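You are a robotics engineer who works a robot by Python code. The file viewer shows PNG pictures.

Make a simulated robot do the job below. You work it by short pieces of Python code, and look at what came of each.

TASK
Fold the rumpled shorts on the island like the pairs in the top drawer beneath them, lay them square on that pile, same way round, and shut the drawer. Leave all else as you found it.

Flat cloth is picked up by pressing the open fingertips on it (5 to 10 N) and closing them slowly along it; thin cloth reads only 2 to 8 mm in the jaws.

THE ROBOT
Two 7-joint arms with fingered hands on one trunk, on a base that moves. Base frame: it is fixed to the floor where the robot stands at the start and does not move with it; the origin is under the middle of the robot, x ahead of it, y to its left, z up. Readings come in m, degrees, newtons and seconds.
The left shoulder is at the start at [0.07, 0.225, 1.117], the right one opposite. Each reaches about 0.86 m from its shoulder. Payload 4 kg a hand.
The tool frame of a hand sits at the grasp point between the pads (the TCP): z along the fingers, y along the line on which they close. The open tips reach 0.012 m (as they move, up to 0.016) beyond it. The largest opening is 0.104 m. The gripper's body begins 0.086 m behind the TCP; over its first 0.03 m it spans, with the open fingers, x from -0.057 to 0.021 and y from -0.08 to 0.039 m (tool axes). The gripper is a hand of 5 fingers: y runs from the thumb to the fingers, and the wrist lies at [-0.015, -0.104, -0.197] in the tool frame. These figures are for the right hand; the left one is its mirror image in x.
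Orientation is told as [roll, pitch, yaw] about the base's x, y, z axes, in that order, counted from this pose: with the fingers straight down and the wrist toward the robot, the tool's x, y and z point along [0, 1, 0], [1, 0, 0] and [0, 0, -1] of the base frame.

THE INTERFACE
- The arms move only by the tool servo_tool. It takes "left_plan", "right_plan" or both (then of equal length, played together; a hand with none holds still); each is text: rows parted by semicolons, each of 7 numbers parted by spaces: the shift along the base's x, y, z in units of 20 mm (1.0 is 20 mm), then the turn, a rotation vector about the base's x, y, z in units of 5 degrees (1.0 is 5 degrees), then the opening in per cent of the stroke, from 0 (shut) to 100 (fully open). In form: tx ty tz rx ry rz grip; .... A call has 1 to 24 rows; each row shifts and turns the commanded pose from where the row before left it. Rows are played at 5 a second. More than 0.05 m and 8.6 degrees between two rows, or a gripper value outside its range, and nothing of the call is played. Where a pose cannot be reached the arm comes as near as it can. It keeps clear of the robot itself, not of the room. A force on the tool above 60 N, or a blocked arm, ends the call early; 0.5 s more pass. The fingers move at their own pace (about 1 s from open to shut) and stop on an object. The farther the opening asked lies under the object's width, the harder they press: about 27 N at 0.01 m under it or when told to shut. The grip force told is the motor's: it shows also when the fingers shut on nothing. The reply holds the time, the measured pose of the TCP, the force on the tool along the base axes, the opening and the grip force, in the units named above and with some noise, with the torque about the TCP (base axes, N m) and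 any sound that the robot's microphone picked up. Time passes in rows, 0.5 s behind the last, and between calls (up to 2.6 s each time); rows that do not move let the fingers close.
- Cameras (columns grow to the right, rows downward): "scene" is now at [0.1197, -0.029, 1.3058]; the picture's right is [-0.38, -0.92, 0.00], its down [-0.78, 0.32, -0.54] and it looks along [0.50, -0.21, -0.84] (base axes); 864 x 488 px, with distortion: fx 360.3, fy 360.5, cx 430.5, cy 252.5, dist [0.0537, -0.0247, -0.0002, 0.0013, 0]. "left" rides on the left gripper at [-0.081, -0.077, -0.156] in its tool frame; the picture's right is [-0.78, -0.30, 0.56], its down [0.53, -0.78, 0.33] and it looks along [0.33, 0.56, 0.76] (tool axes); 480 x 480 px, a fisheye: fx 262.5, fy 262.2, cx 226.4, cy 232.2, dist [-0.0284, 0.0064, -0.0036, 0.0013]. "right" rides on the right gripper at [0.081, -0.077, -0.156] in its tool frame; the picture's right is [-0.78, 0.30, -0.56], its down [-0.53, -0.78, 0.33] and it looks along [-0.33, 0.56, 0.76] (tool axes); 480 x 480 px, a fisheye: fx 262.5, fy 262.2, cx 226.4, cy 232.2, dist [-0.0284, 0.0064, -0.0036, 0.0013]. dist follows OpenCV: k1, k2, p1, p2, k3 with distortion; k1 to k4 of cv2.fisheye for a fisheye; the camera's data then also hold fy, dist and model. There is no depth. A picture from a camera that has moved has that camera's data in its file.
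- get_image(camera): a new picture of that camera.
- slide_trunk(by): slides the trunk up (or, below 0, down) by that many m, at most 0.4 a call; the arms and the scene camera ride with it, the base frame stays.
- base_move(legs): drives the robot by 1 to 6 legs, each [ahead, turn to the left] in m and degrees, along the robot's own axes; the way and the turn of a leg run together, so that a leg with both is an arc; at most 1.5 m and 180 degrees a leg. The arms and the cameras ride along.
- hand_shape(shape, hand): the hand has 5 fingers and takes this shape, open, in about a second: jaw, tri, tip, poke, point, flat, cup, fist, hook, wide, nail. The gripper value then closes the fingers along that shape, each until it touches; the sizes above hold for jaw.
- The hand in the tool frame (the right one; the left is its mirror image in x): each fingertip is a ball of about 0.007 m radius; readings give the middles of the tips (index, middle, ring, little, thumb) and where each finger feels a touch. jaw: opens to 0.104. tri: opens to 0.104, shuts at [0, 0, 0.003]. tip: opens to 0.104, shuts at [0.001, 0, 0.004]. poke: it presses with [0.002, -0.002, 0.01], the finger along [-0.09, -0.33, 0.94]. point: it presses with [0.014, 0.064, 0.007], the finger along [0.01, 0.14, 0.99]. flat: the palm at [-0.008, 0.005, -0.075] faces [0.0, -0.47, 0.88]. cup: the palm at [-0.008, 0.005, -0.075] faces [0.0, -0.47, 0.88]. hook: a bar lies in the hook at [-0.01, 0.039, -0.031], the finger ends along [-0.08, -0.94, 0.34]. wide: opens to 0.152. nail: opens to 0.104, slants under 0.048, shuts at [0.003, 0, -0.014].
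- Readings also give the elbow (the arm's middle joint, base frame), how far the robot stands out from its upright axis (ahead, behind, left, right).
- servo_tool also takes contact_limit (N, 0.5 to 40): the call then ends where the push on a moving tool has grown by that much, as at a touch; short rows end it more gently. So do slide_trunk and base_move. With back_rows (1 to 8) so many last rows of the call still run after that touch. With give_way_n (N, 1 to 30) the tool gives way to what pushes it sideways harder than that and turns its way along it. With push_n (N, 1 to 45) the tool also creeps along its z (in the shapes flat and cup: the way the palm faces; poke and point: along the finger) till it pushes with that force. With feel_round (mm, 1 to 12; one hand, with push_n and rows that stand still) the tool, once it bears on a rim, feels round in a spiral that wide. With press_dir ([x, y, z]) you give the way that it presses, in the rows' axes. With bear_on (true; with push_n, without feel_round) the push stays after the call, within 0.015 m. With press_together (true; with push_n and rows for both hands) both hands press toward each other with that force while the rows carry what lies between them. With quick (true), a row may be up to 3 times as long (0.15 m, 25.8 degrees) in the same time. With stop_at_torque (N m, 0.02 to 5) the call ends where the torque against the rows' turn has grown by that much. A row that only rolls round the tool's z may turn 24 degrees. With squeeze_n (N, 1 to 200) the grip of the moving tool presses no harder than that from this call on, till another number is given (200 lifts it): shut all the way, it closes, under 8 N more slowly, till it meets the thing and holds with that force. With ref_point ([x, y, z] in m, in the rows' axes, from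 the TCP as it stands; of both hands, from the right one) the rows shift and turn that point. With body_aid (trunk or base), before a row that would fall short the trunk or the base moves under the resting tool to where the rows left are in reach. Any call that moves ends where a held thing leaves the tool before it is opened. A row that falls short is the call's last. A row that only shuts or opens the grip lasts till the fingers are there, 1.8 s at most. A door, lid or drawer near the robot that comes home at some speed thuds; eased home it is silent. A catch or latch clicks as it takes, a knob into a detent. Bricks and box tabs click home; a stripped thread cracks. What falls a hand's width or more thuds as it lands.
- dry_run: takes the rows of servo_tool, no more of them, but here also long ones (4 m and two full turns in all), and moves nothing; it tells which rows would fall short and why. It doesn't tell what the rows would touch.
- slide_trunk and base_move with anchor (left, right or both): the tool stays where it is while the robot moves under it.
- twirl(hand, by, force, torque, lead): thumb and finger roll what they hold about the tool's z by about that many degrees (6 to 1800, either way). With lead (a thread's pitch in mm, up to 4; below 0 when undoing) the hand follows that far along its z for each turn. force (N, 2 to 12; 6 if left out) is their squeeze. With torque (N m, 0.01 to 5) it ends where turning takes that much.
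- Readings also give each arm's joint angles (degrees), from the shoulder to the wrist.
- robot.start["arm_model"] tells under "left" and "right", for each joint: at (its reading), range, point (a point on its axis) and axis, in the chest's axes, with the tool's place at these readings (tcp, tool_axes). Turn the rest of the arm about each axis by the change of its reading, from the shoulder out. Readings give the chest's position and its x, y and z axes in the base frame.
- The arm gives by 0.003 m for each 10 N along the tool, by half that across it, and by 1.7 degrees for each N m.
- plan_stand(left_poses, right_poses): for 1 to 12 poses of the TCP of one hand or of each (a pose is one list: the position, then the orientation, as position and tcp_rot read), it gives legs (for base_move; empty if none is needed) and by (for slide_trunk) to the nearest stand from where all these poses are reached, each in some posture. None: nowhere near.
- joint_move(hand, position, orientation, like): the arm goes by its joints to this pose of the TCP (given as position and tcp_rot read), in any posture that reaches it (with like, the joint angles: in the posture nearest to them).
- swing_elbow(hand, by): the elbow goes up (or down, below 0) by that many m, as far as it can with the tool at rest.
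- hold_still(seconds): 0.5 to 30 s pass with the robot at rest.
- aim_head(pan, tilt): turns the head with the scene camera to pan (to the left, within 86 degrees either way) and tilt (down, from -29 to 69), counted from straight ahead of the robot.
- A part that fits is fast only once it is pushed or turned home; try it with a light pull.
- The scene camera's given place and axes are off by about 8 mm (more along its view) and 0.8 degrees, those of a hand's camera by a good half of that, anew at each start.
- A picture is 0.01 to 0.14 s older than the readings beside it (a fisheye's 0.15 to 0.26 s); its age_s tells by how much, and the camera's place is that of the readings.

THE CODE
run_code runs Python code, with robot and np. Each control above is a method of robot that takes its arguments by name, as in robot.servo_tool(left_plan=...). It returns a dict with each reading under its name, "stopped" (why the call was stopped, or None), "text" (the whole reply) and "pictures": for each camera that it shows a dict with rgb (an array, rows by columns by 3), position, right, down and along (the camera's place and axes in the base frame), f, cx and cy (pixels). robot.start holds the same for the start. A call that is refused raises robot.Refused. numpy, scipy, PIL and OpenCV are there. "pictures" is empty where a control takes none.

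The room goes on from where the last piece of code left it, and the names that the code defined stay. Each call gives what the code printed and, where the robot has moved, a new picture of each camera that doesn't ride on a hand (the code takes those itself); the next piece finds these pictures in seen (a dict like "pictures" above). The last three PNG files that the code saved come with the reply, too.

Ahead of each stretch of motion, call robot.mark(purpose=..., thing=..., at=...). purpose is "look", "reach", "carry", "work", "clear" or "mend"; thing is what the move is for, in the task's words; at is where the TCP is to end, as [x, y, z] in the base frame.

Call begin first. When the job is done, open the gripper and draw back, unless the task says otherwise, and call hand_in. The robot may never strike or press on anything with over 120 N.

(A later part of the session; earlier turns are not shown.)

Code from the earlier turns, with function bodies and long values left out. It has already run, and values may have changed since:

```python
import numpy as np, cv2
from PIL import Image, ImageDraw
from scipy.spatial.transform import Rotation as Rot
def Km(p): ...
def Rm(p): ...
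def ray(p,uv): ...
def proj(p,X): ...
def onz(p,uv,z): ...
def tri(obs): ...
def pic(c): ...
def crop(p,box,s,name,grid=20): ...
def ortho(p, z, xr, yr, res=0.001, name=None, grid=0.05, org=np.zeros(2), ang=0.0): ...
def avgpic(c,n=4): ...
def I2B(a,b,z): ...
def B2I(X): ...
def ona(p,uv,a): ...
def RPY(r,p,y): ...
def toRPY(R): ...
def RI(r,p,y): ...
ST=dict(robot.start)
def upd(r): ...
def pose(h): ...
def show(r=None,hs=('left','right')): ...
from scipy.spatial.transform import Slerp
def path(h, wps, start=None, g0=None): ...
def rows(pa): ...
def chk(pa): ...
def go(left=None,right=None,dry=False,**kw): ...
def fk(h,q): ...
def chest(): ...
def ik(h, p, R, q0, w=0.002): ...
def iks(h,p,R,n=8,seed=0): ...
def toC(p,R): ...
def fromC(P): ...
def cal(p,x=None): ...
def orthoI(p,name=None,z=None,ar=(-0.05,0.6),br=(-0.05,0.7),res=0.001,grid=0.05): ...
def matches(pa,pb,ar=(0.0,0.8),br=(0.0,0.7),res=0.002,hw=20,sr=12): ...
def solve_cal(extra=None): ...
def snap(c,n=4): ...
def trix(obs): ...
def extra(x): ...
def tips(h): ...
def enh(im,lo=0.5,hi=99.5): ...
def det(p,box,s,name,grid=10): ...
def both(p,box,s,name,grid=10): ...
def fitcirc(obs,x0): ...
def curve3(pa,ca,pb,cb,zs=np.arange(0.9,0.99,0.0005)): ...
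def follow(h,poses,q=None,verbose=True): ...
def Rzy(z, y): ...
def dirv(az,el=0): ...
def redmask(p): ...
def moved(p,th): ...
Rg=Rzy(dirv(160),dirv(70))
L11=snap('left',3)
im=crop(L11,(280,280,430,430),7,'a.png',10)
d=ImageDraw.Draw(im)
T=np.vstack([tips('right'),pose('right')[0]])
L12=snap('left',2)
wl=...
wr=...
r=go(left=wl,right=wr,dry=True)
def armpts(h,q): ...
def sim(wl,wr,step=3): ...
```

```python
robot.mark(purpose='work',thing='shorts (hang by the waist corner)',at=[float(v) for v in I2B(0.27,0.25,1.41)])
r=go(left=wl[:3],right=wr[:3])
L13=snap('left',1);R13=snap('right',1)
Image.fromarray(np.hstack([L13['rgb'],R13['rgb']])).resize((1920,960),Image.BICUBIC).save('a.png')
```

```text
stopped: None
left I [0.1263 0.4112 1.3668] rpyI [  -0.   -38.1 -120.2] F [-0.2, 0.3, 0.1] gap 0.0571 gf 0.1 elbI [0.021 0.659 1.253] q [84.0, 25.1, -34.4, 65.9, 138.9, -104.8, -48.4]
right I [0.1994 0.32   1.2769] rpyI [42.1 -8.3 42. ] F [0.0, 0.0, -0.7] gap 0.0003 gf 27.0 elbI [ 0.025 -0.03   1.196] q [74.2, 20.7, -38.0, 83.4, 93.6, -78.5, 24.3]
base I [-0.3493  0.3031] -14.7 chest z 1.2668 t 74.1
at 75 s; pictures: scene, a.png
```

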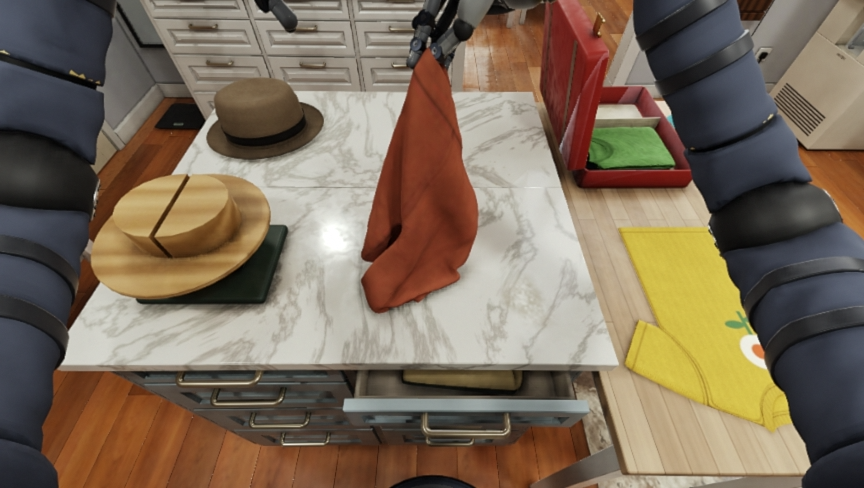

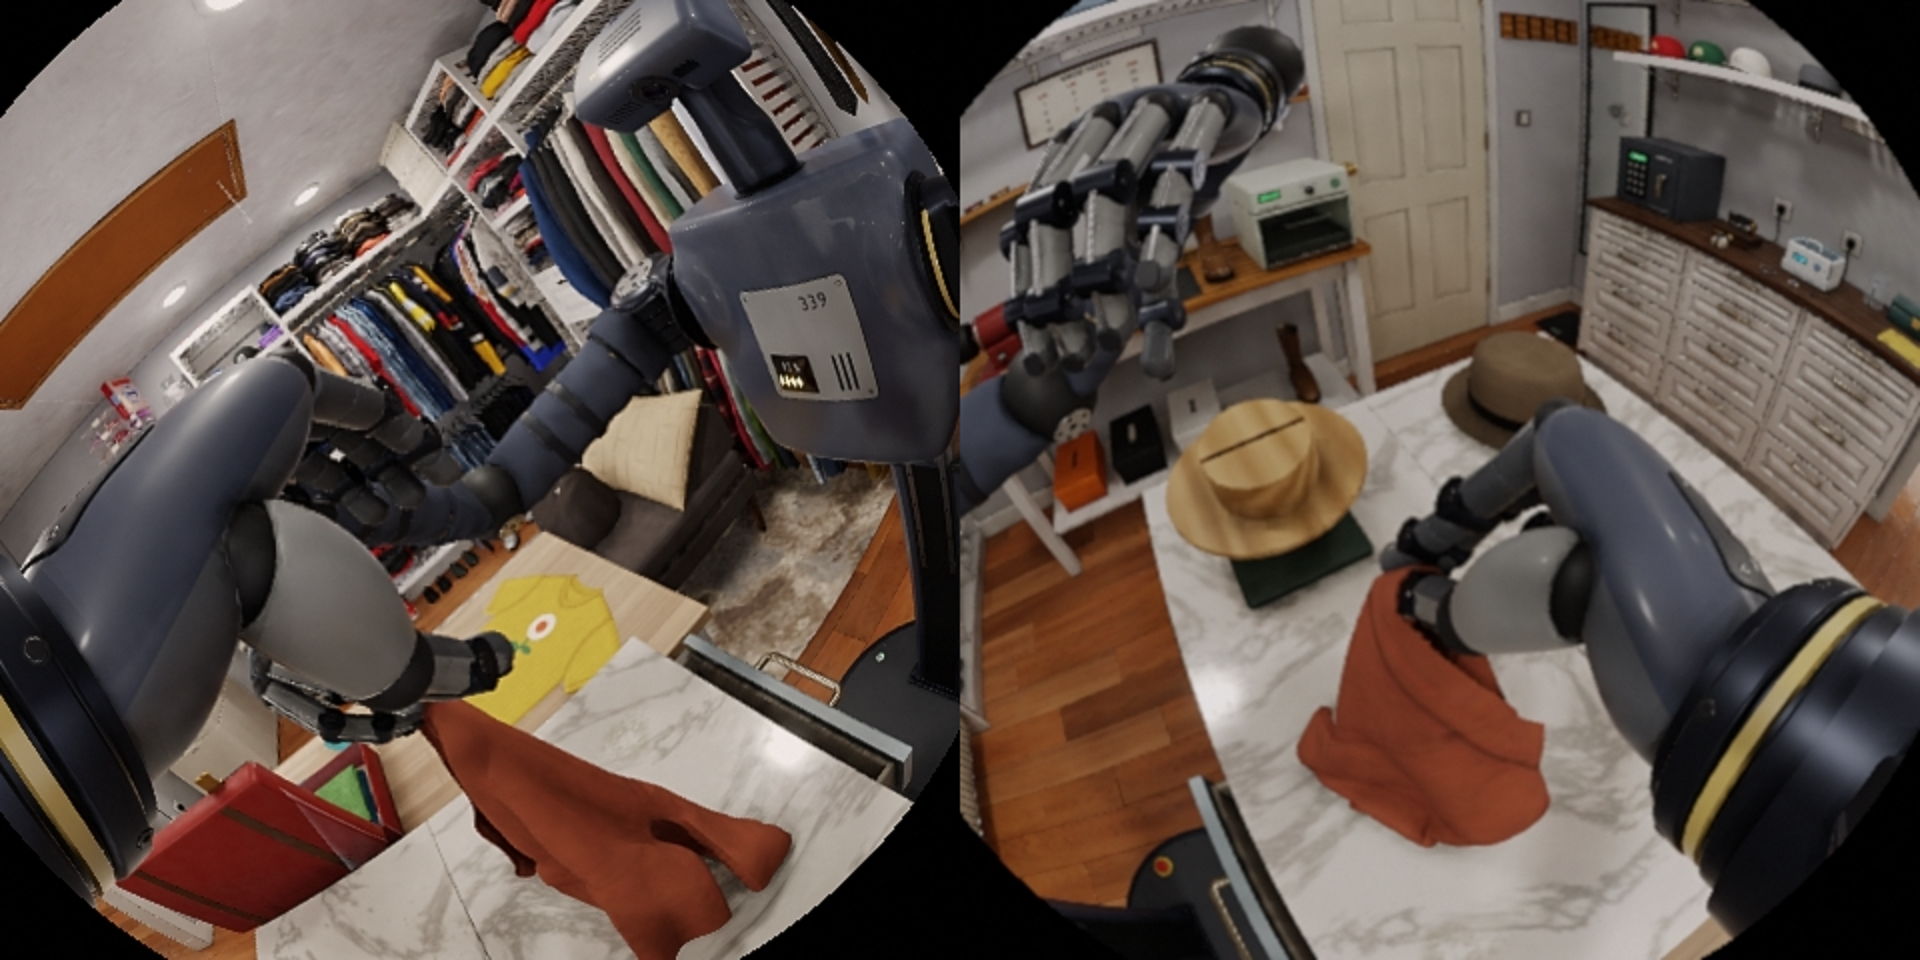

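```python
wl=[(6,I2B(0.14,0.50,1.33),RI(0,-36,-78),50),(10,I2B(0.10,0.53,1.18),RI(0,-20,-15),50)]
wr=[(7,I2B(0.20,0.28,1.39),RI(20,-25,15),0),(9,I2B(0.19,0.24,1.43),RI(0,-38,-18),0)]
r=go(left=wl,right=wr,dry=True); sim(wl,wr,4)
if 'fall short' not in r['text']:
    r=go(left=wl,right=wr)
```

```text
{'left': (16, np.float64(0.0216), np.float64(7.0)), 'right': (16, np.float64(0.0219), np.float64(6.1))}
every row is in reach
left fingertips at the last pose, as now bent (base frame): [[0.57, 0.062, 1.186], [0.579, 0.076, 1.186], [0.586, 0.091, 1.19], [0.592, 0.106, 1.202], [0.514, 0.101, 1.162]]
right fingertips at the last pose, as now bent (base frame): [[0.567, -0.217, 1.427], [0.557, -0.23, 1.427], [0.543, -0.242, 1.429], [0.529, -0.253, 1.439], [0.556, -0.218, 1.422]]
0  l err 0.000 m 11 r err 0.000 m 46 arms 0.111 hat 0.142 tcp dist 0.147
4  l err 0.000 m 26 r err 0.000 m 47 arms 0.153 hat 0.151 tcp dist 0.194
8  l err 0.000 m 39 r err 0.000 m 38 arms 0.21 hat 0.199 tcp dist 0.26
12  l err 0.000 m 19 r err 0.000 m 30 arms 0.245 hat 0.184 tcp dist 0.327
16  l err 0.000 m 1 r err 0.000 m 18 arms 0.211 hat 0.134 tcp dist 0.393
stopped: None
left I [0.0983 0.5288 1.1779] rpyI [  0.1 -20.2 -14.9] F [0.6, -0.1, 0.8] gap 0.0528 gf 0.2 elbI [-0.198  0.846  1.234] q [57.3, 76.5, -39.1, 143.6, 57.2, -69.2, 51.9]
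right I [0.1901 0.2401 1.4288] rpyI [  0.2 -38.2 -18.4] F [0.3, -0.4, -1.5] gap 0.0003 gf 26.4 elbI [-0.013 -0.016  1.438] q [121.3, 19.3, -77.1, 103.9, 46.0, -113.0, 81.9]
base I [-0.3493  0.3031] -14.7 chest z 1.2678 t 83.4
at 84 s; pictures: scene
```

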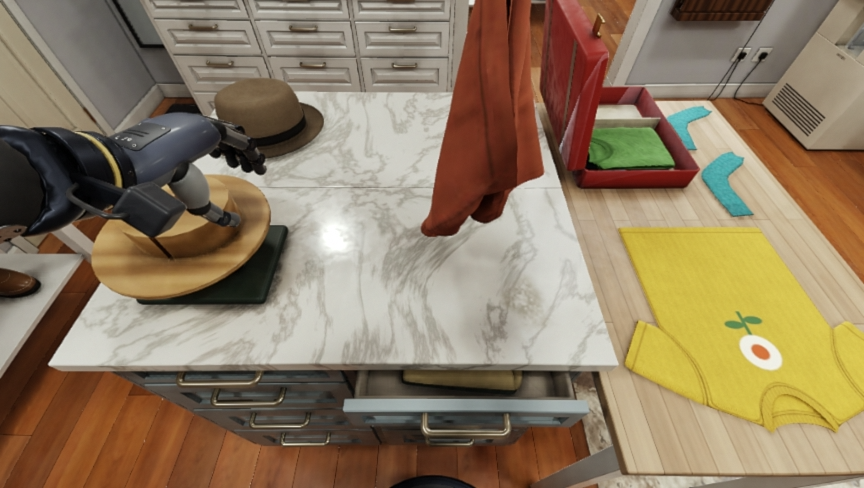

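```python
L14=snap('left',1);R14=snap('right',1);S14=snap('scene',1)
crop(L14,(0,0,480,480),2,'a.png',40);both(R14,(0,200,300,480),3,'b.png',20);both(S14,(340,0,620,330),3,'c.png',20)
```

```text
at 87 s; pictures: a.png, b.png, c.png
```

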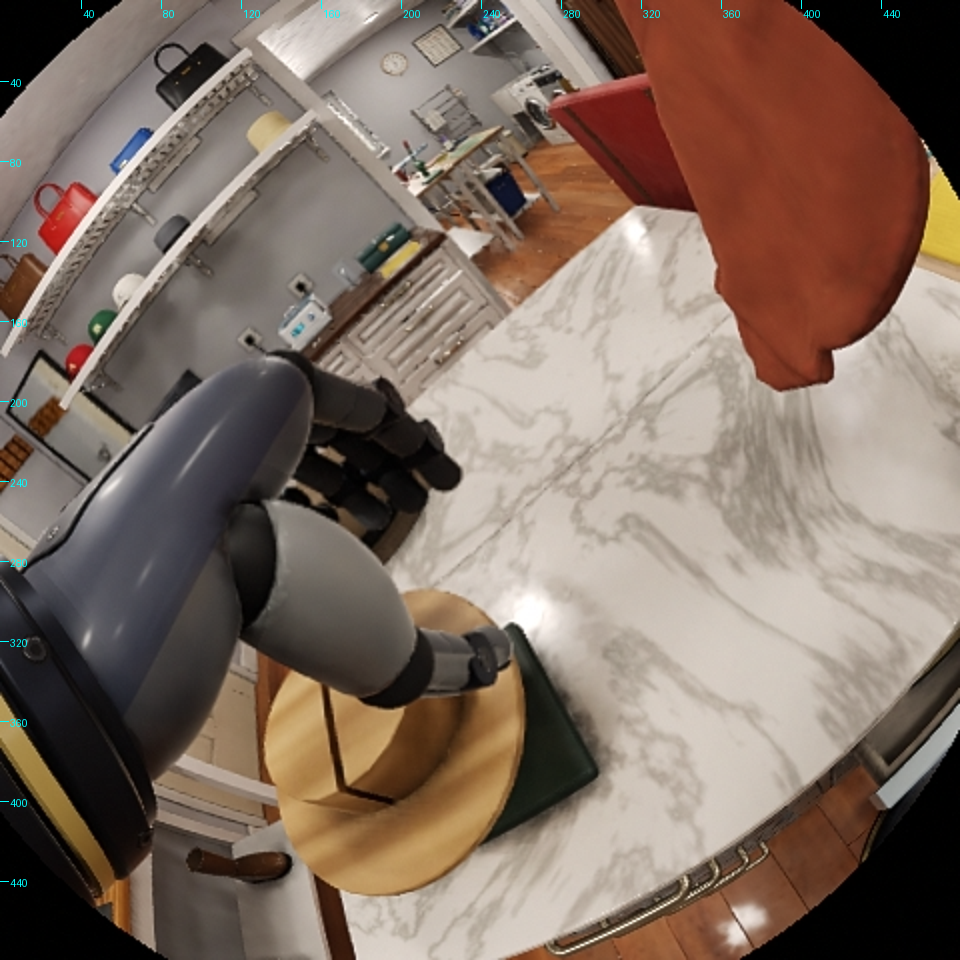

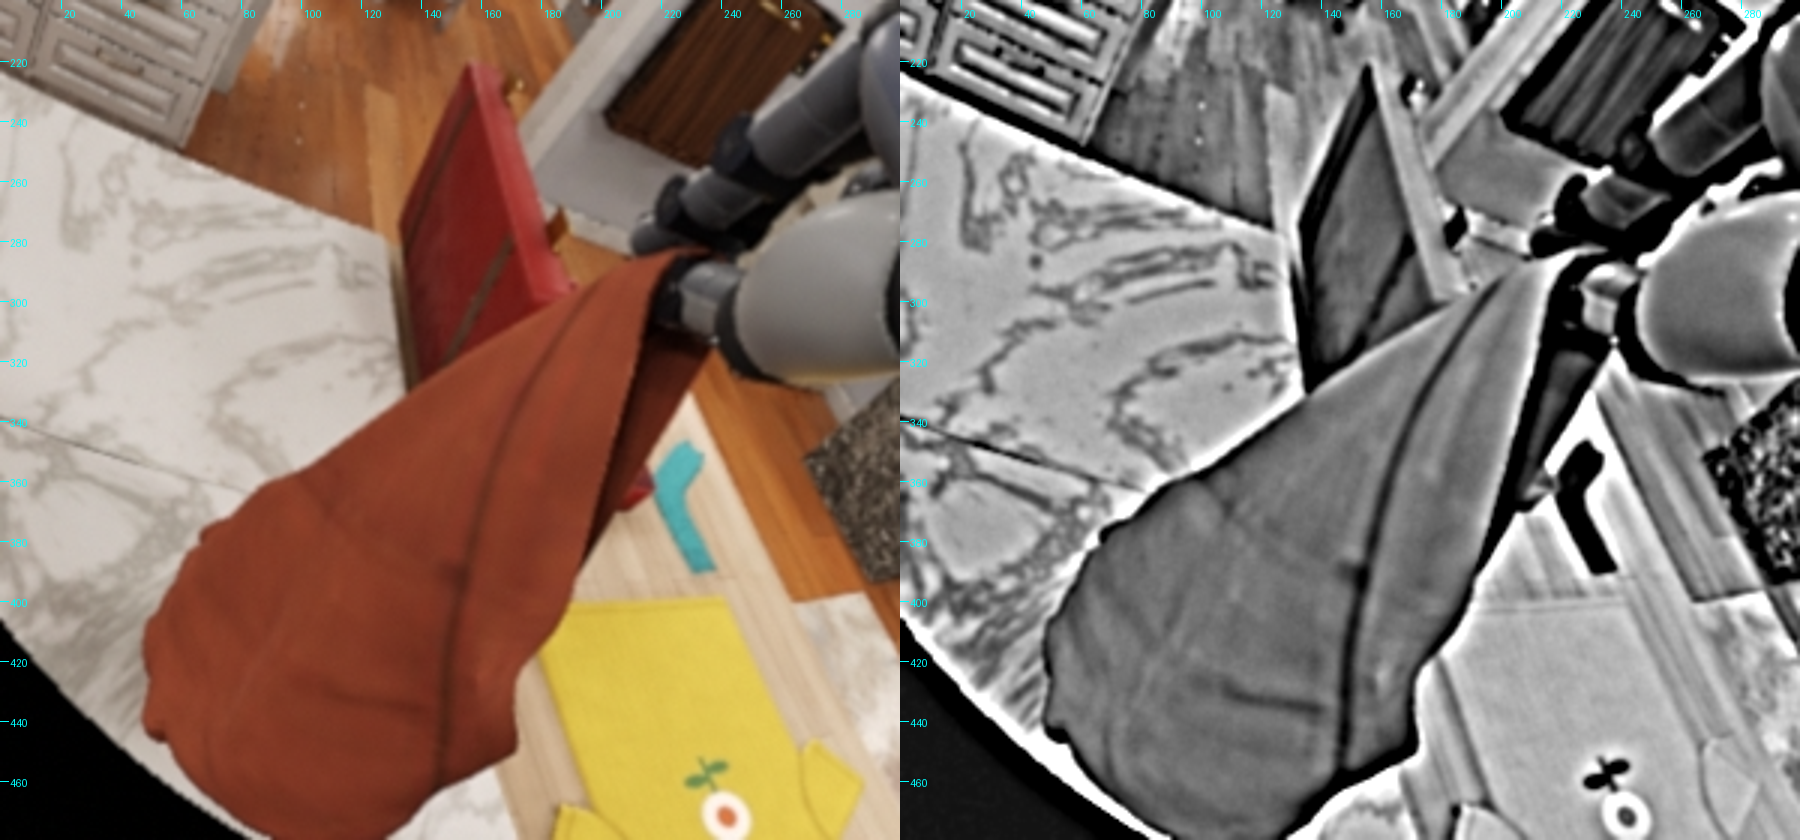

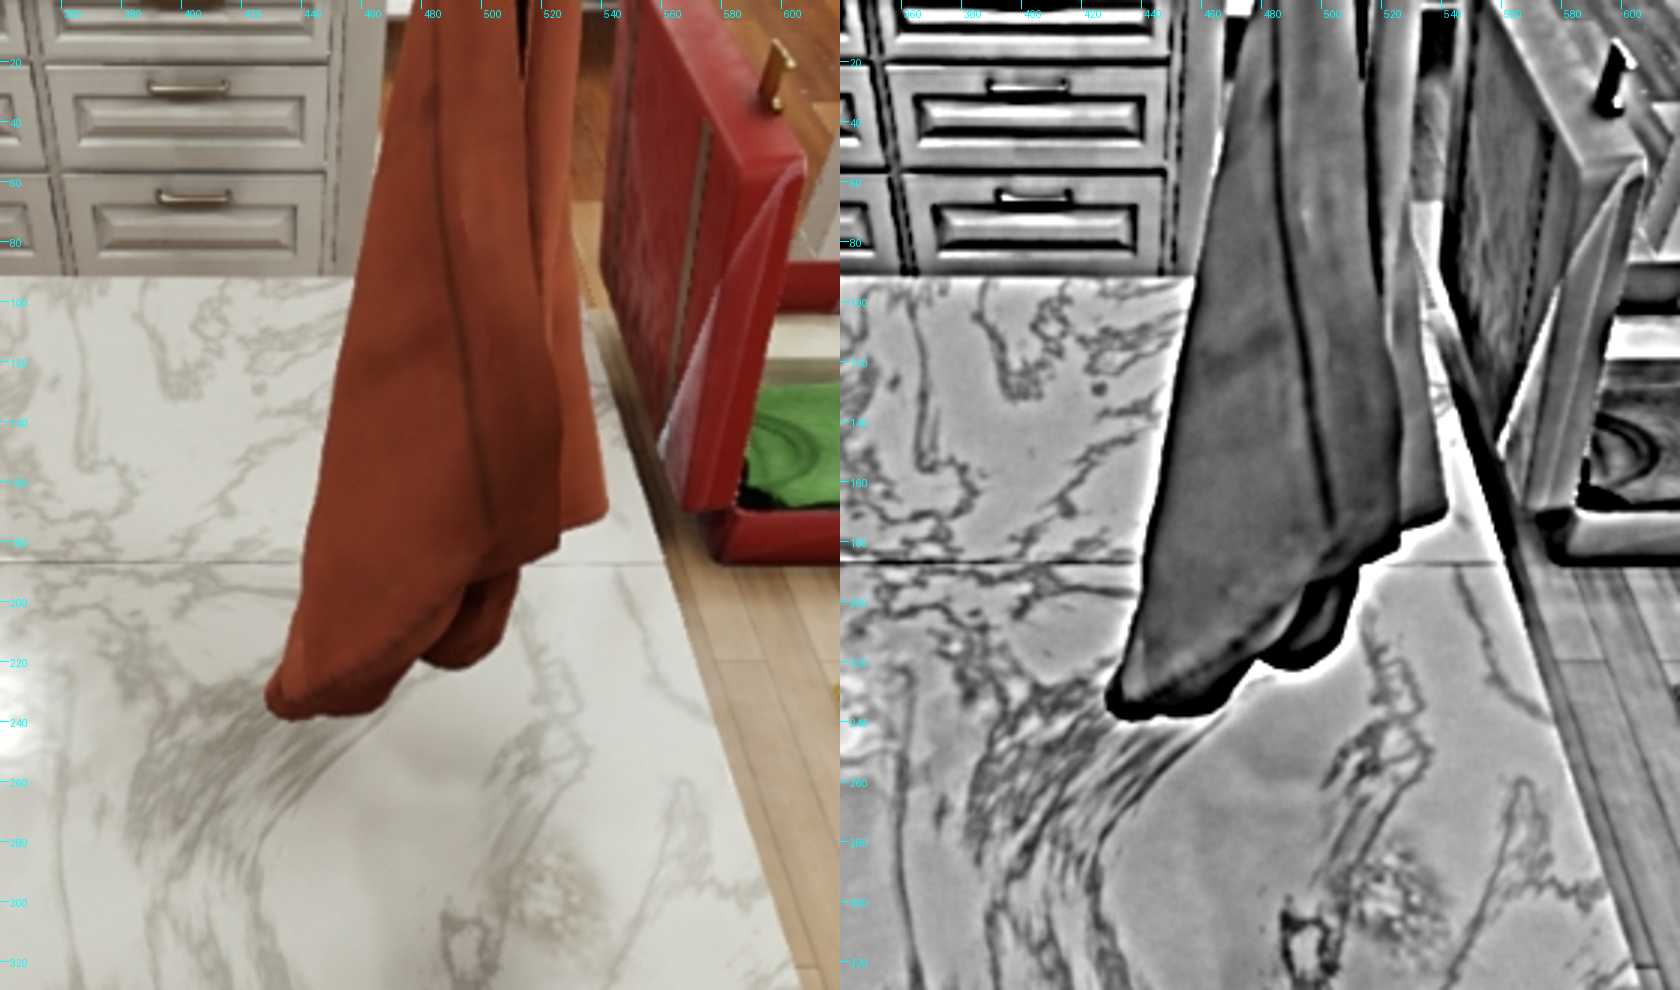

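```python
L14=snap('left',3);R14=snap('right',3);S14=snap('scene',3)
both(R14,(30,340,230,480),4,'b.png',10);both(S14,(410,60,570,260),5,'c.png',10); both(L14,(300,0,480,210),4,'a.png',10)
for k,o in {'W1edge':[(S14,(526,181)),(R14,(172,448))],'W1line':[(S14,(504,183)),(R14,(146,463))],'spot':[(S14,(484,32)),(R14,(154,390))]}.items():
    X,e=tri([(cal(p),uv) for p,uv in o]); print(k,B2I(X),e)
```

```text
W1edge [0.1206 0.1778 1.1894] [array([11.3, -7.4]), array([-10. ,   4.1])]
W1line [0.1045 0.2139 1.1933] [array([ 4.7, -2.5]), array([-4.4,  1.3])]
spot [0.1531 0.2529 1.3282] [array([ 1.3, -1. ]), array([-1.5,  0.4])]
at 90 s; pictures: b.png, c.png, a.png
```

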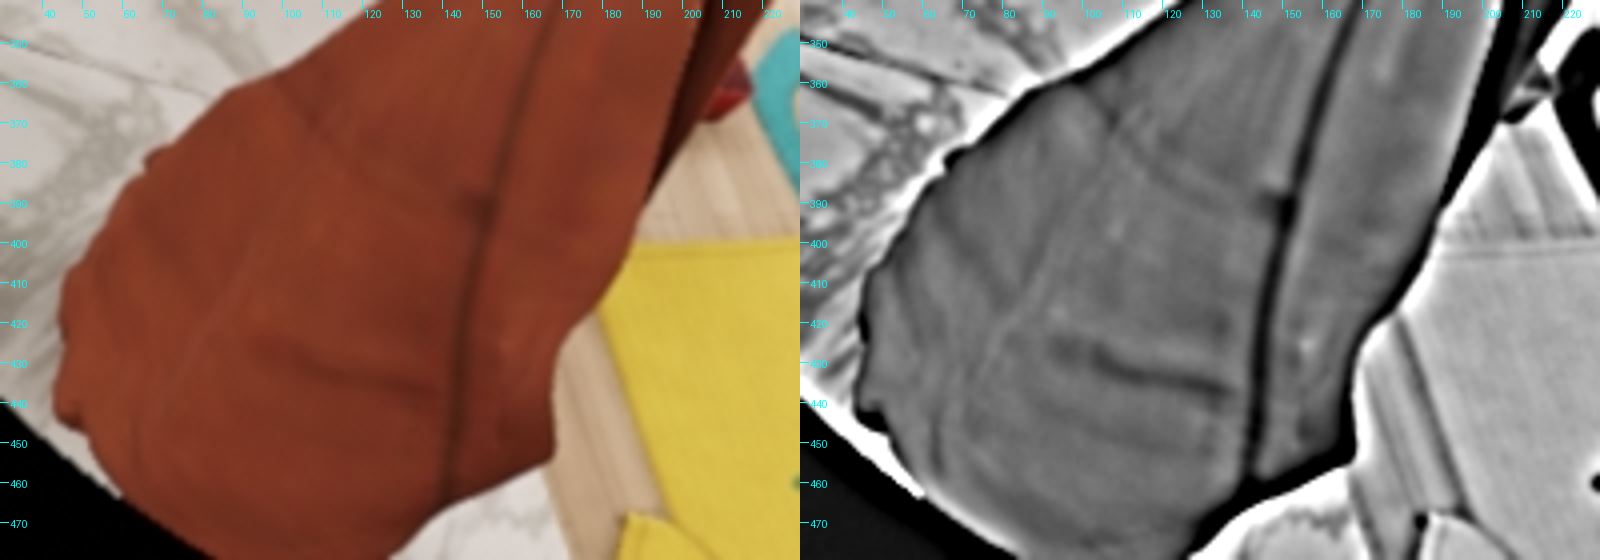

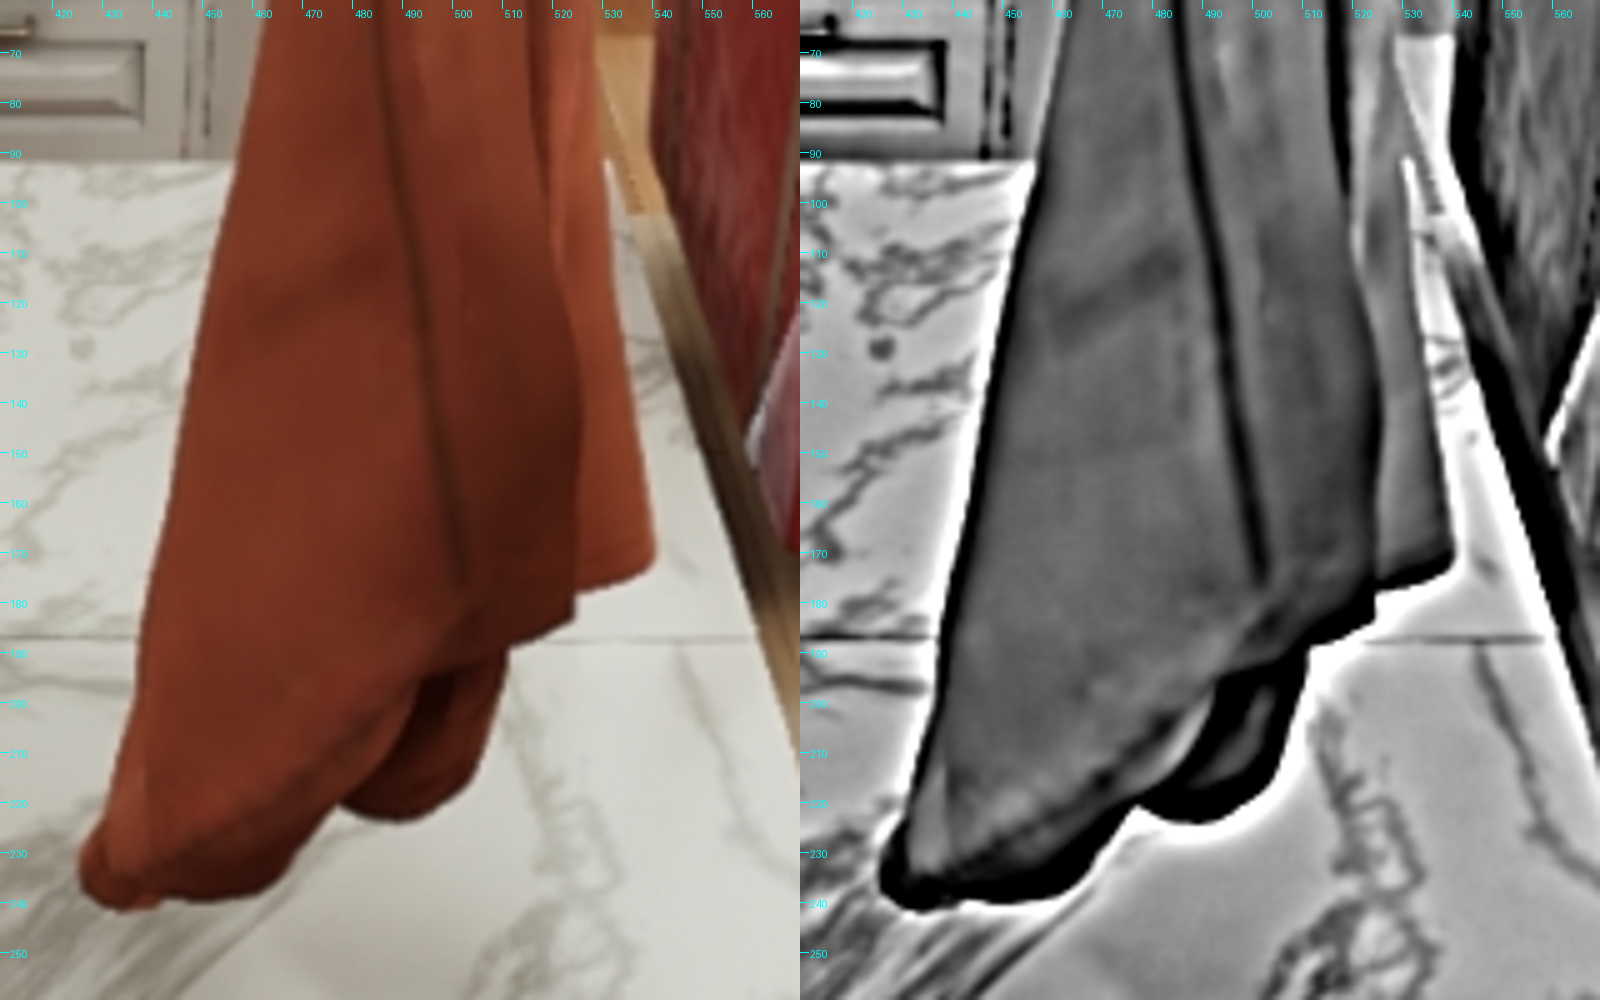

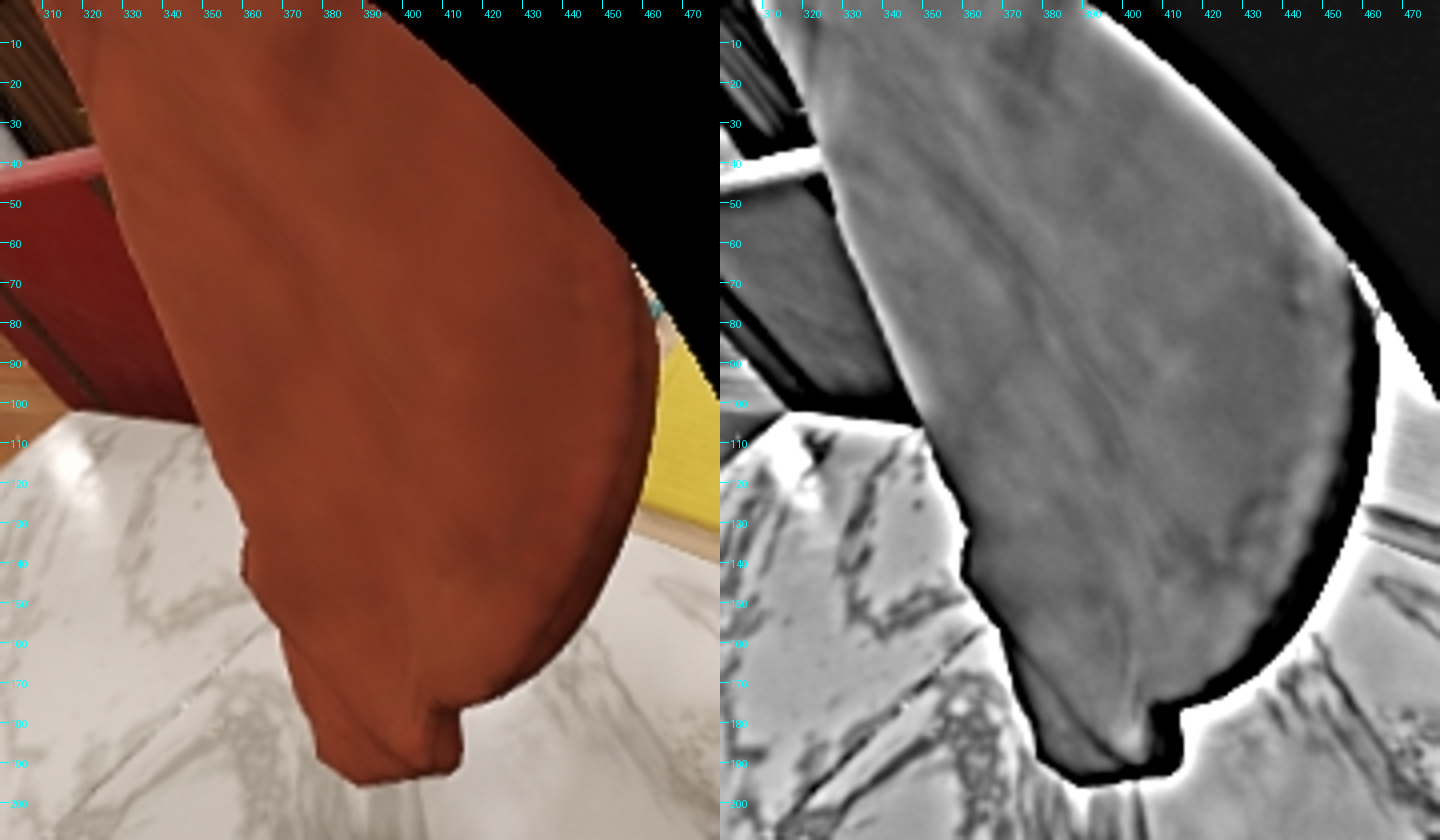

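```python
S15=snap('scene',2);R15=snap('right',2);L15=snap('left',2)
print(np.abs(S15['rgb'].astype(int)-S14['rgb']).mean(), (redmask(S15)!=redmask(S14))[0:260,400:545].sum())
crop(R15,(110,400,200,480),10,'b.png',10);crop(S15,(470,130,560,210),10,'c.png',10)
p0,R0_=pose('left')
for yaw,pit in ((10,-135),(0,-135),(10,-125)):
    Rt=RI(0,pit,yaw); sl=Slerp([0,1],Rot.from_matrix([R0_,Rt])); print(yaw,pit)
    follow('left',[(p0*(1-s)+I2B(0.135,0.21,1.195)*s,sl(s).as_matrix()) for s in (0.25,0.5,0.75,1)])
```

```text
0.5844259132766646 21
10 -135
[0.11 0.45 1.18] [ 22.  26. -25. 144.  -3. -73.  28.] err 0.053 0.7 margin 0 elbow,wrist [[-0.15, 0.67, 1.0], [-0.05, 0.49, 1.23]]
[0.12 0.37 1.19] [ 11.  22. -50. 139. -68. -53.  55.] err 0.0 0.0 margin 5 elbow,wrist [[-0.21, 0.64, 0.96], [-0.1, 0.4, 1.13]]
[0.13 0.29 1.19] [  29.   16.  -71.  109. -110.  -70.   87.] err 0.0 0.0 margin 35 elbow,wrist [[-0.12, 0.6, 0.99], [-0.04, 0.31, 1.04]]
[0.14 0.21 1.2 ] [  44.   -2.  -80.   69. -129.  -96.  101.] err 0.0 0.0 margin 19 elbow,wrist [[-0.05, 0.5, 1.03], [0.07, 0.21, 0.98]]
0 -135
[0.11 0.45 1.18] [ 19.  27. -20. 144.   3. -69.  27.] err 0.052 1.4 margin 0 elbow,wrist [[-0.17, 0.67, 0.99], [-0.05, 0.5, 1.23]]
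[0.12 0.37 1.19] [ 10.  25. -48. 139. -65. -49.  61.] err 0.0 0.0 margin 5 elbow,wrist [[-0.21, 0.65, 0.97], [-0.09, 0.42, 1.13]]
[0.13 0.29 1.19] [  30.   19.  -72.  110. -109.  -69.   96.] err 0.0 0.0 margin 34 elbow,wrist [[-0.12, 0.62, 0.99], [-0.03, 0.32, 1.04]]
[0.14 0.21 1.2 ] [  45.   -0.  -81.   71. -128.  -95.  111.] err 0.0 0.0 margin 20 elbow,wrist [[-0.05, 0.51, 1.04], [0.07, 0.23, 0.98]]
10 -125
[0.11 0.45 1.18] [ 26.  25. -25. 144.   0. -80.  28.] err 0.051 1.6 margin 0 elbow,wrist [[-0.13, 0.66, 1.0], [-0.05, 0.48, 1.25]]
[0.12 0.37 1.19] [ 12.  19. -49. 141. -60. -57.  48.] err 0.0 0.0 margin 3 elbow,wrist [[-0.2, 0.62, 0.96], [-0.1, 0.4, 1.15]]
[0.13 0.29 1.19] [  25.   14.  -68.  114. -103.  -67.   80.] err 0.0 0.0 margin 30 elbow,wrist [[-0.14, 0.59, 0.98], [-0.05, 0.3, 1.06]]
[0.14 0.21 1.2 ] [  40.   -2.  -79.   77. -123.  -89.   96.] err 0.0 0.0 margin 21 elbow,wrist [[-0.07, 0.5, 1.02], [0.03, 0.21, 1.0]]
at 90 s; pictures: b.png, c.png
```

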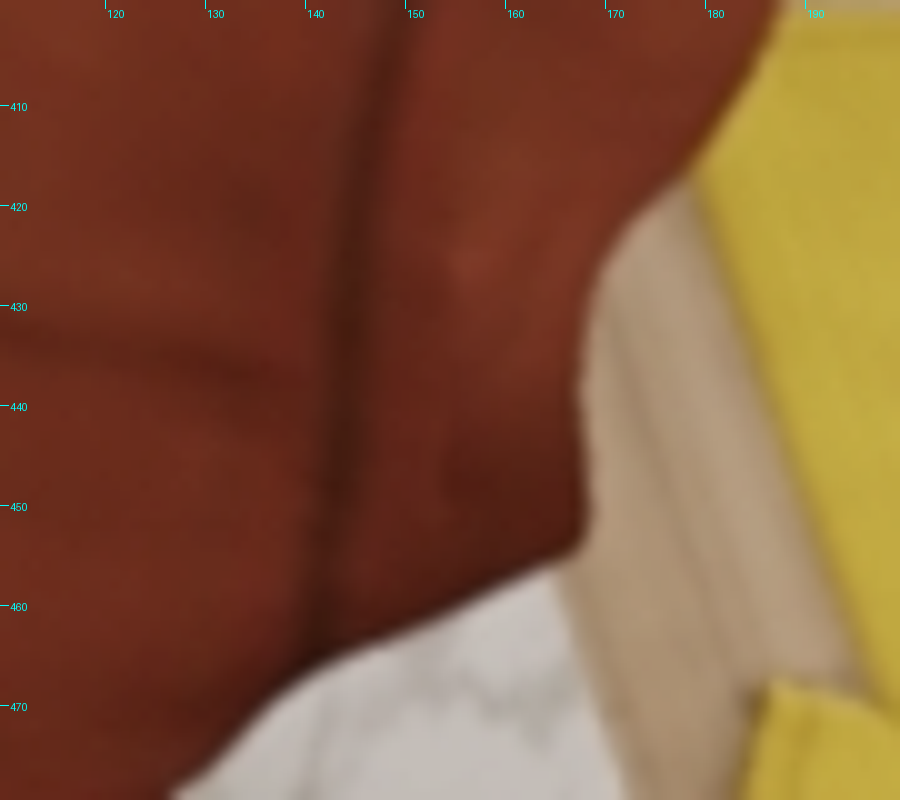

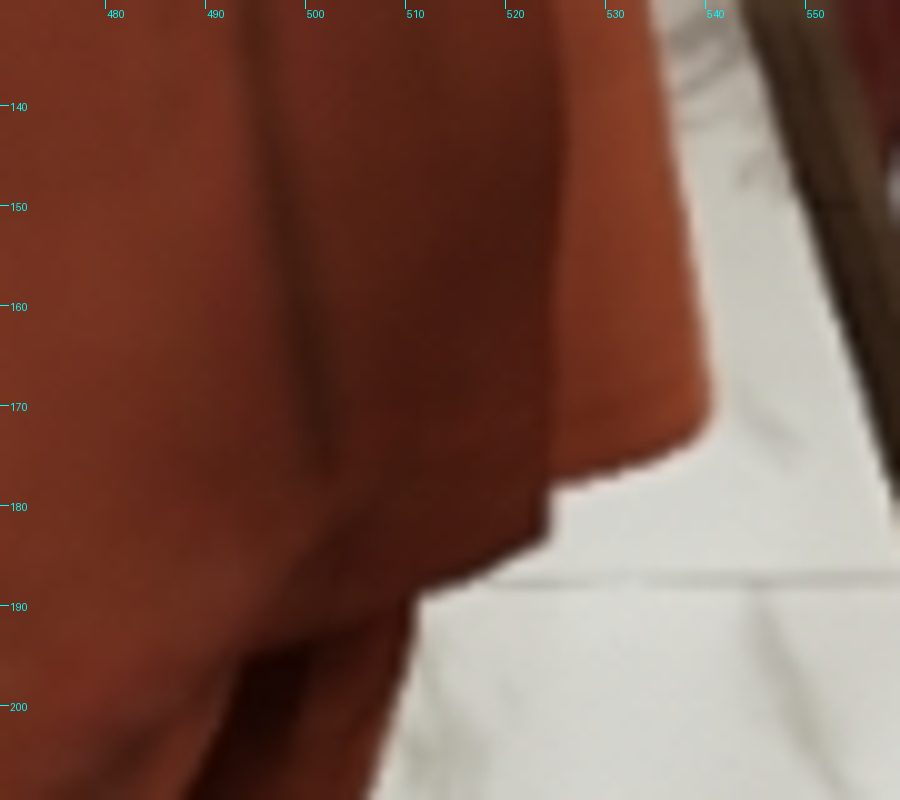

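```python
robot.mark(purpose='reach',thing='shorts (left waistband corner)',at=[float(v) for v in I2B(0.135,0.21,1.19)])
wl=[(5,I2B(0.145,0.44,1.09),RI(0,-45,-10),50),(6,I2B(0.07,0.34,1.10),RI(0,-85,0),50),(7,I2B(0.055,0.22,1.145),RI(0,-120,8),50)]
r=go(left=wl,dry=True); sim(wl,[(18,None,None,None)],3)
if 'fall short' not in r['text']:
    r=go(left=wl)
    L16=snap('left',2);R16=snap('right',2);S16=snap('scene',2)
    both(L16,(120,120,420,420),3,'a.png',20); crop(S16,(410,100,570,300),5,'c.png',10)
```

```text
{'left': (18, np.float64(0.0358), np.float64(6.9))}
left hand would fall short: row 1, 2, 3, 4, 5, 6, 7, 8, 9, 10, 11, 12, 13, 14, 15, 16, 17, 18 (row 1: joint 4 at its end (1 is at the shoulder); short by 0.023 m and 3.0 degrees; another posture of the arm reaches the last pose; with body_aid the robot looks for a place from which the rows are in reach)
left fingertips at the last pose, as now bent (base frame): [[0.408, -0.207, 1.176], [0.41, -0.19, 1.176], [0.408, -0.174, 1.175], [0.399, -0.157, 1.17], [0.441, -0.205, 1.116]]
0  l err 0.000 m 0 r err 0.000 m 18 arms 0.212 hat 0.134 tcp dist 0.393
3  l err 0.004 m 0 r err 0.000 m 18 arms 0.283 hat 0.13 tcp dist 0.4
6  l err 0.000 m 4 r err 0.000 m 18 arms 0.316 hat 0.155 tcp dist 0.388
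9  l err 0.000 m 11 r err 0.000 m 18 arms 0.312 hat 0.209 tcp dist 0.372
12  l err 0.000 m 26 r err 0.000 m 18 arms 0.311 hat 0.252 tcp dist 0.359
15  l err 0.000 m 35 r err 0.000 m 18 arms 0.301 hat 0.22 tcp dist 0.339
18  l err 0.000 m 25 r err 0.000 m 18 arms 0.289 hat 0.195 tcp dist 0.315
at 90 s; pictures: scene
```

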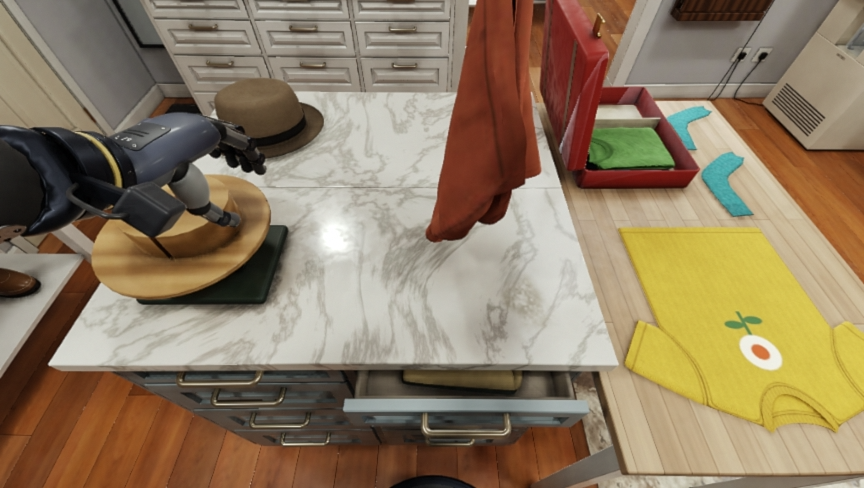

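```python
wl=[(4,I2B(0.16,0.46,1.10),RI(0,-26,-15),50),(4,I2B(0.15,0.40,1.055),RI(0,-55,-8),50),(5,I2B(0.07,0.325,1.09),RI(0,-88,0),50),(6,I2B(0.055,0.22,1.145),RI(0,-120,8),50)]
r=go(left=wl,dry=True); sim(wl,[(19,None,None,None)],3)
if 'fall short' not in r['text']:
    r=go(left=wl)
    L16=snap('left',2);R16=snap('right',2);S16=snap('scene',2)
    both(L16,(120,120,420,420),3,'a.png',20); crop(S16,(410,100,570,300),5,'c.png',10)
```

```text
{'left': (19, np.float64(0.0368), np.float64(7.5))}
every row is in reach
left fingertips at the last pose, as now bent (base frame): [[0.408, -0.207, 1.176], [0.41, -0.19, 1.176], [0.408, -0.174, 1.175], [0.399, -0.157, 1.17], [0.441, -0.205, 1.116]]
0  l err 0.000 m 0 r err 0.000 m 18 arms 0.212 hat 0.134 tcp dist 0.393
3  l err 0.000 m 6 r err 0.000 m 18 arms 0.244 hat 0.127 tcp dist 0.394
6  l err 0.000 m 7 r err 0.000 m 18 arms 0.316 hat 0.137 tcp dist 0.406
9  l err 0.000 m 14 r err 0.000 m 18 arms 0.333 hat 0.17 tcp dist 0.402
12  l err 0.000 m 22 r err 0.000 m 18 arms 0.324 hat 0.236 tcp dist 0.378
15  l err 0.000 m 35 r err 0.000 m 18 arms 0.31 hat 0.234 tcp dist 0.352
18  l err 0.000 m 28 r err 0.000 m 18 arms 0.294 hat 0.203 tcp dist 0.325
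19  l err 0.000 m 25 r err 0.000 m 18 arms 0.289 hat 0.195 tcp dist 0.315
stopped: None
left I [0.057  0.2199 1.1445] rpyI [179.9 -60.2 188.1] F [0.0, 0.8, 0.1] gap 0.0528 gf 0.1 elbI [-0.132  0.52   0.972] q [26.2, 2.0, -79.8, 87.3, -130.7, -88.3, 93.1]
right I [0.19   0.2403 1.4286] rpyI [  0.2 -38.2 -18.4] F [0.1, 0.2, -1.1] gap 0.0003 gf 26.8 elbI [-0.011 -0.01   1.439] q [121.3, 19.2, -77.1, 103.8, 46.0, -113.0, 81.8]
base I [-0.3493  0.3031] -14.7 chest z 1.2678 t 94.0
at 95 s; pictures: scene, a.png, c.png
```

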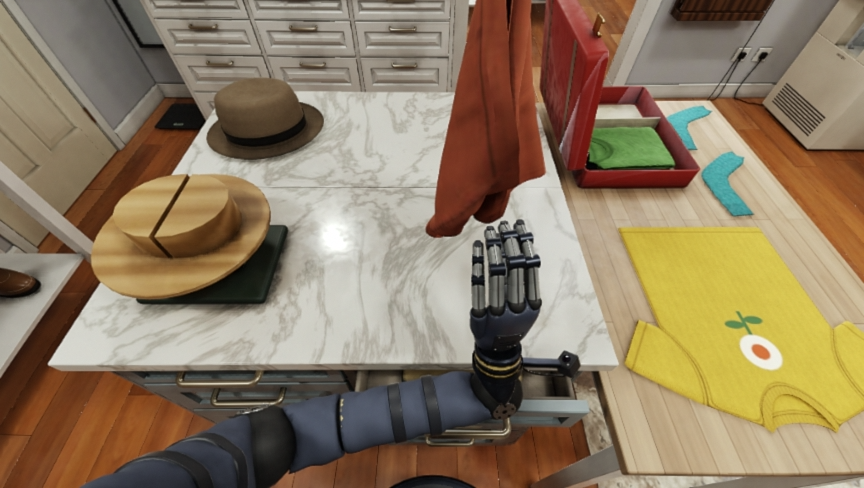

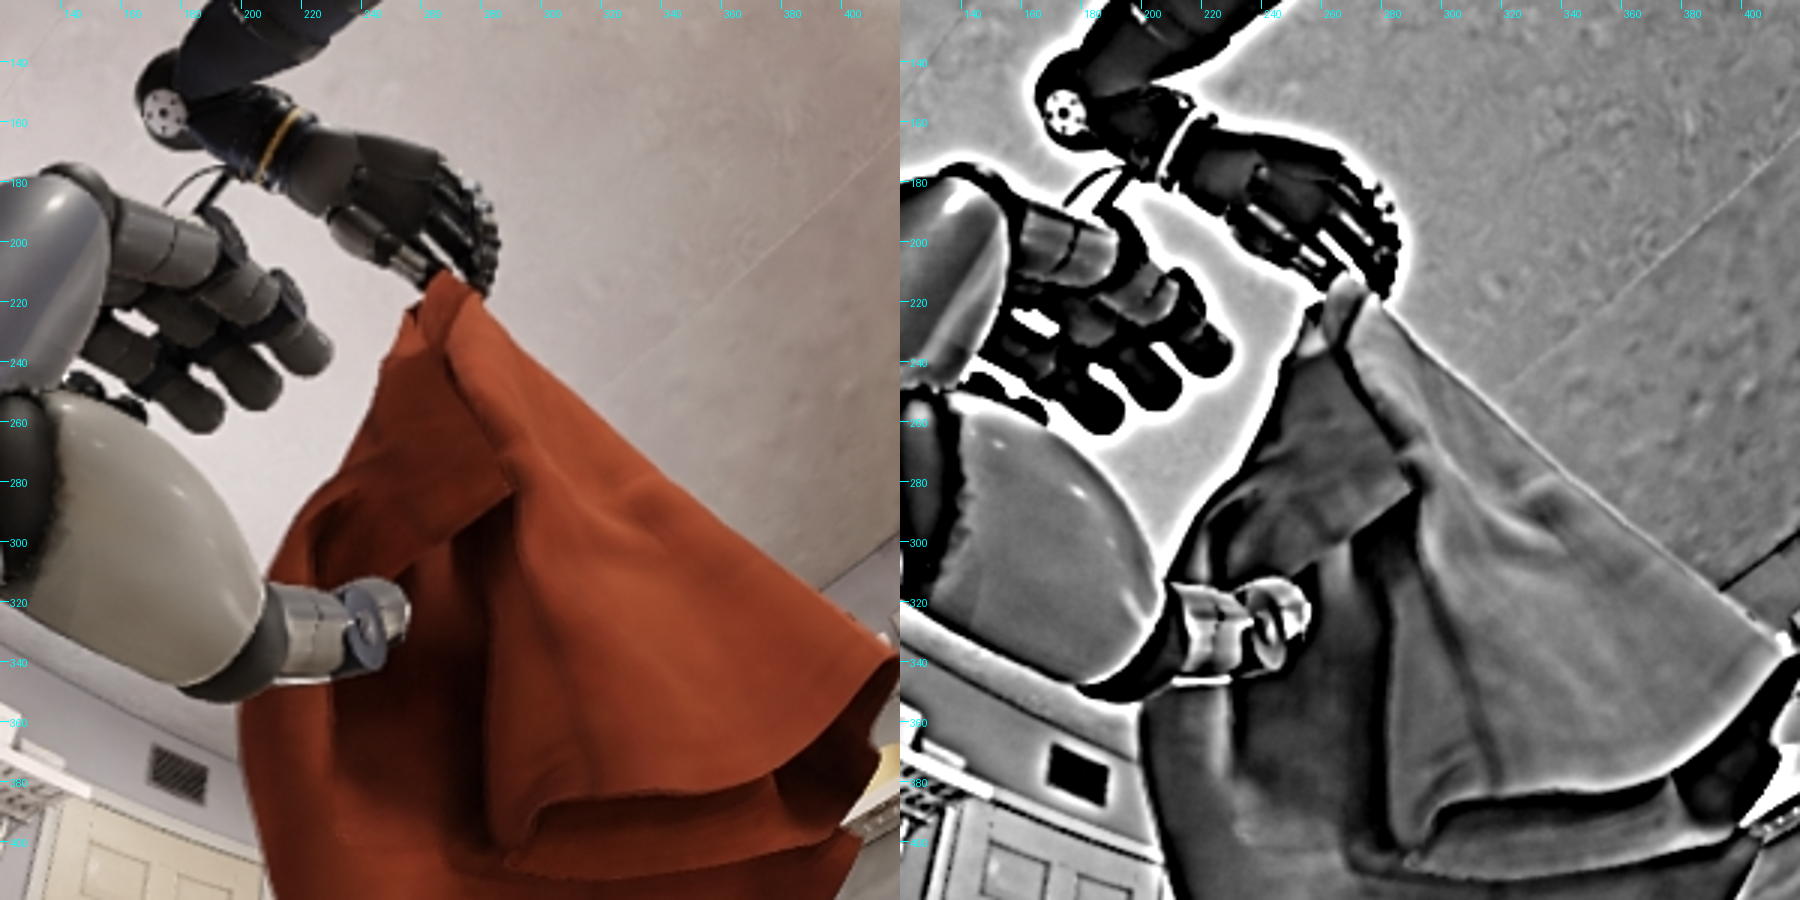

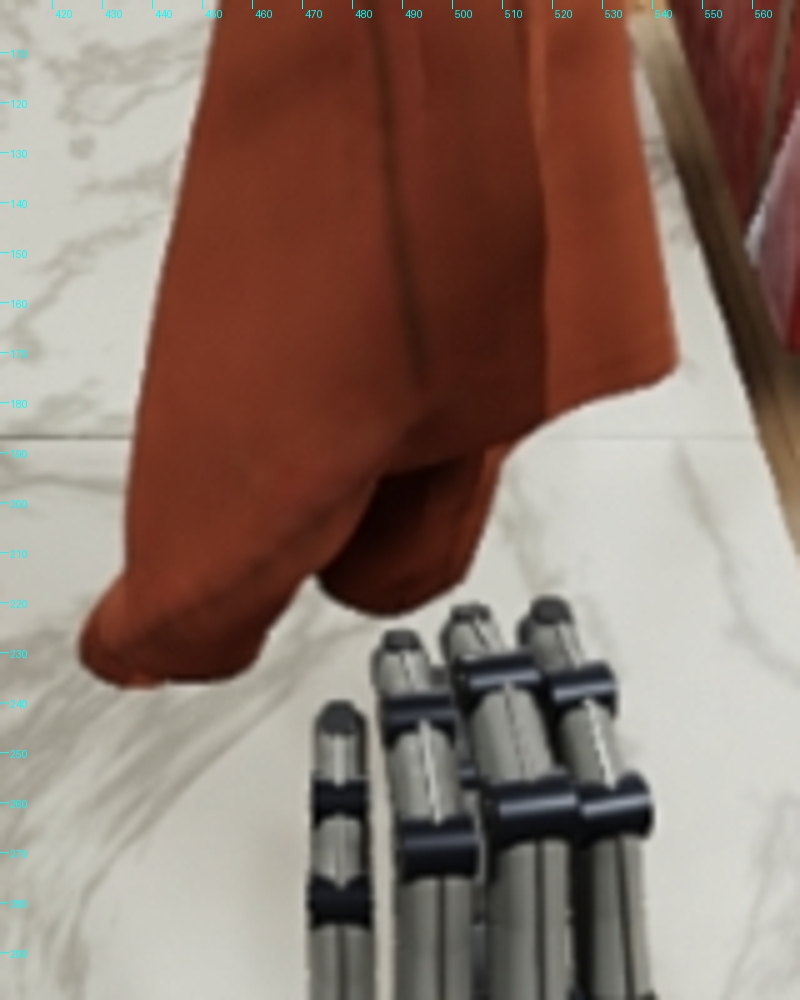

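```python
L16=snap('left',3);R16=snap('right',3);S16=snap('scene',3)
q=dict(L16); q['rgb']=np.clip(255*(L16['rgb']/255.*1.5)**0.8,0,255).astype(np.uint8)
both(q,(195,205,325,375),7,'a.png',10); crop(S16,(460,110,560,230),8,'c.png',10); crop(R16,(100,380,200,480),8,'b.png',10)
T=tips('left'); print(B2I(T)); print(proj(cal(L16),T),proj(cal(S16),T))
print(proj(cal(L16),tips('right')))
```

```text
[[0.0441 0.2125 1.1757]
 [0.0428 0.2283 1.1748]
 [0.0358 0.2441 1.1738]
 [0.0232 0.2592 1.1689]
 [0.0759 0.2227 1.1152]]
[[216.2483 241.9996]
 [201.5085 253.5977]
 [182.3822 260.6012]
 [158.4383 265.8837]
 [237.3314 328.9346]] [[514.5465 230.2659]
 [499.7741 231.8047]
 [485.585  237.413 ]
 [471.8508 249.5048]
 [494.0343 242.6035]]
[[272.8834 225.6792]
 [276.291  218.7187]
 [278.8717 209.3612]
 [279.7392 198.5371]
 [270.7115 221.7006]]
at 95 s; pictures: a.png, c.png, b.png
```

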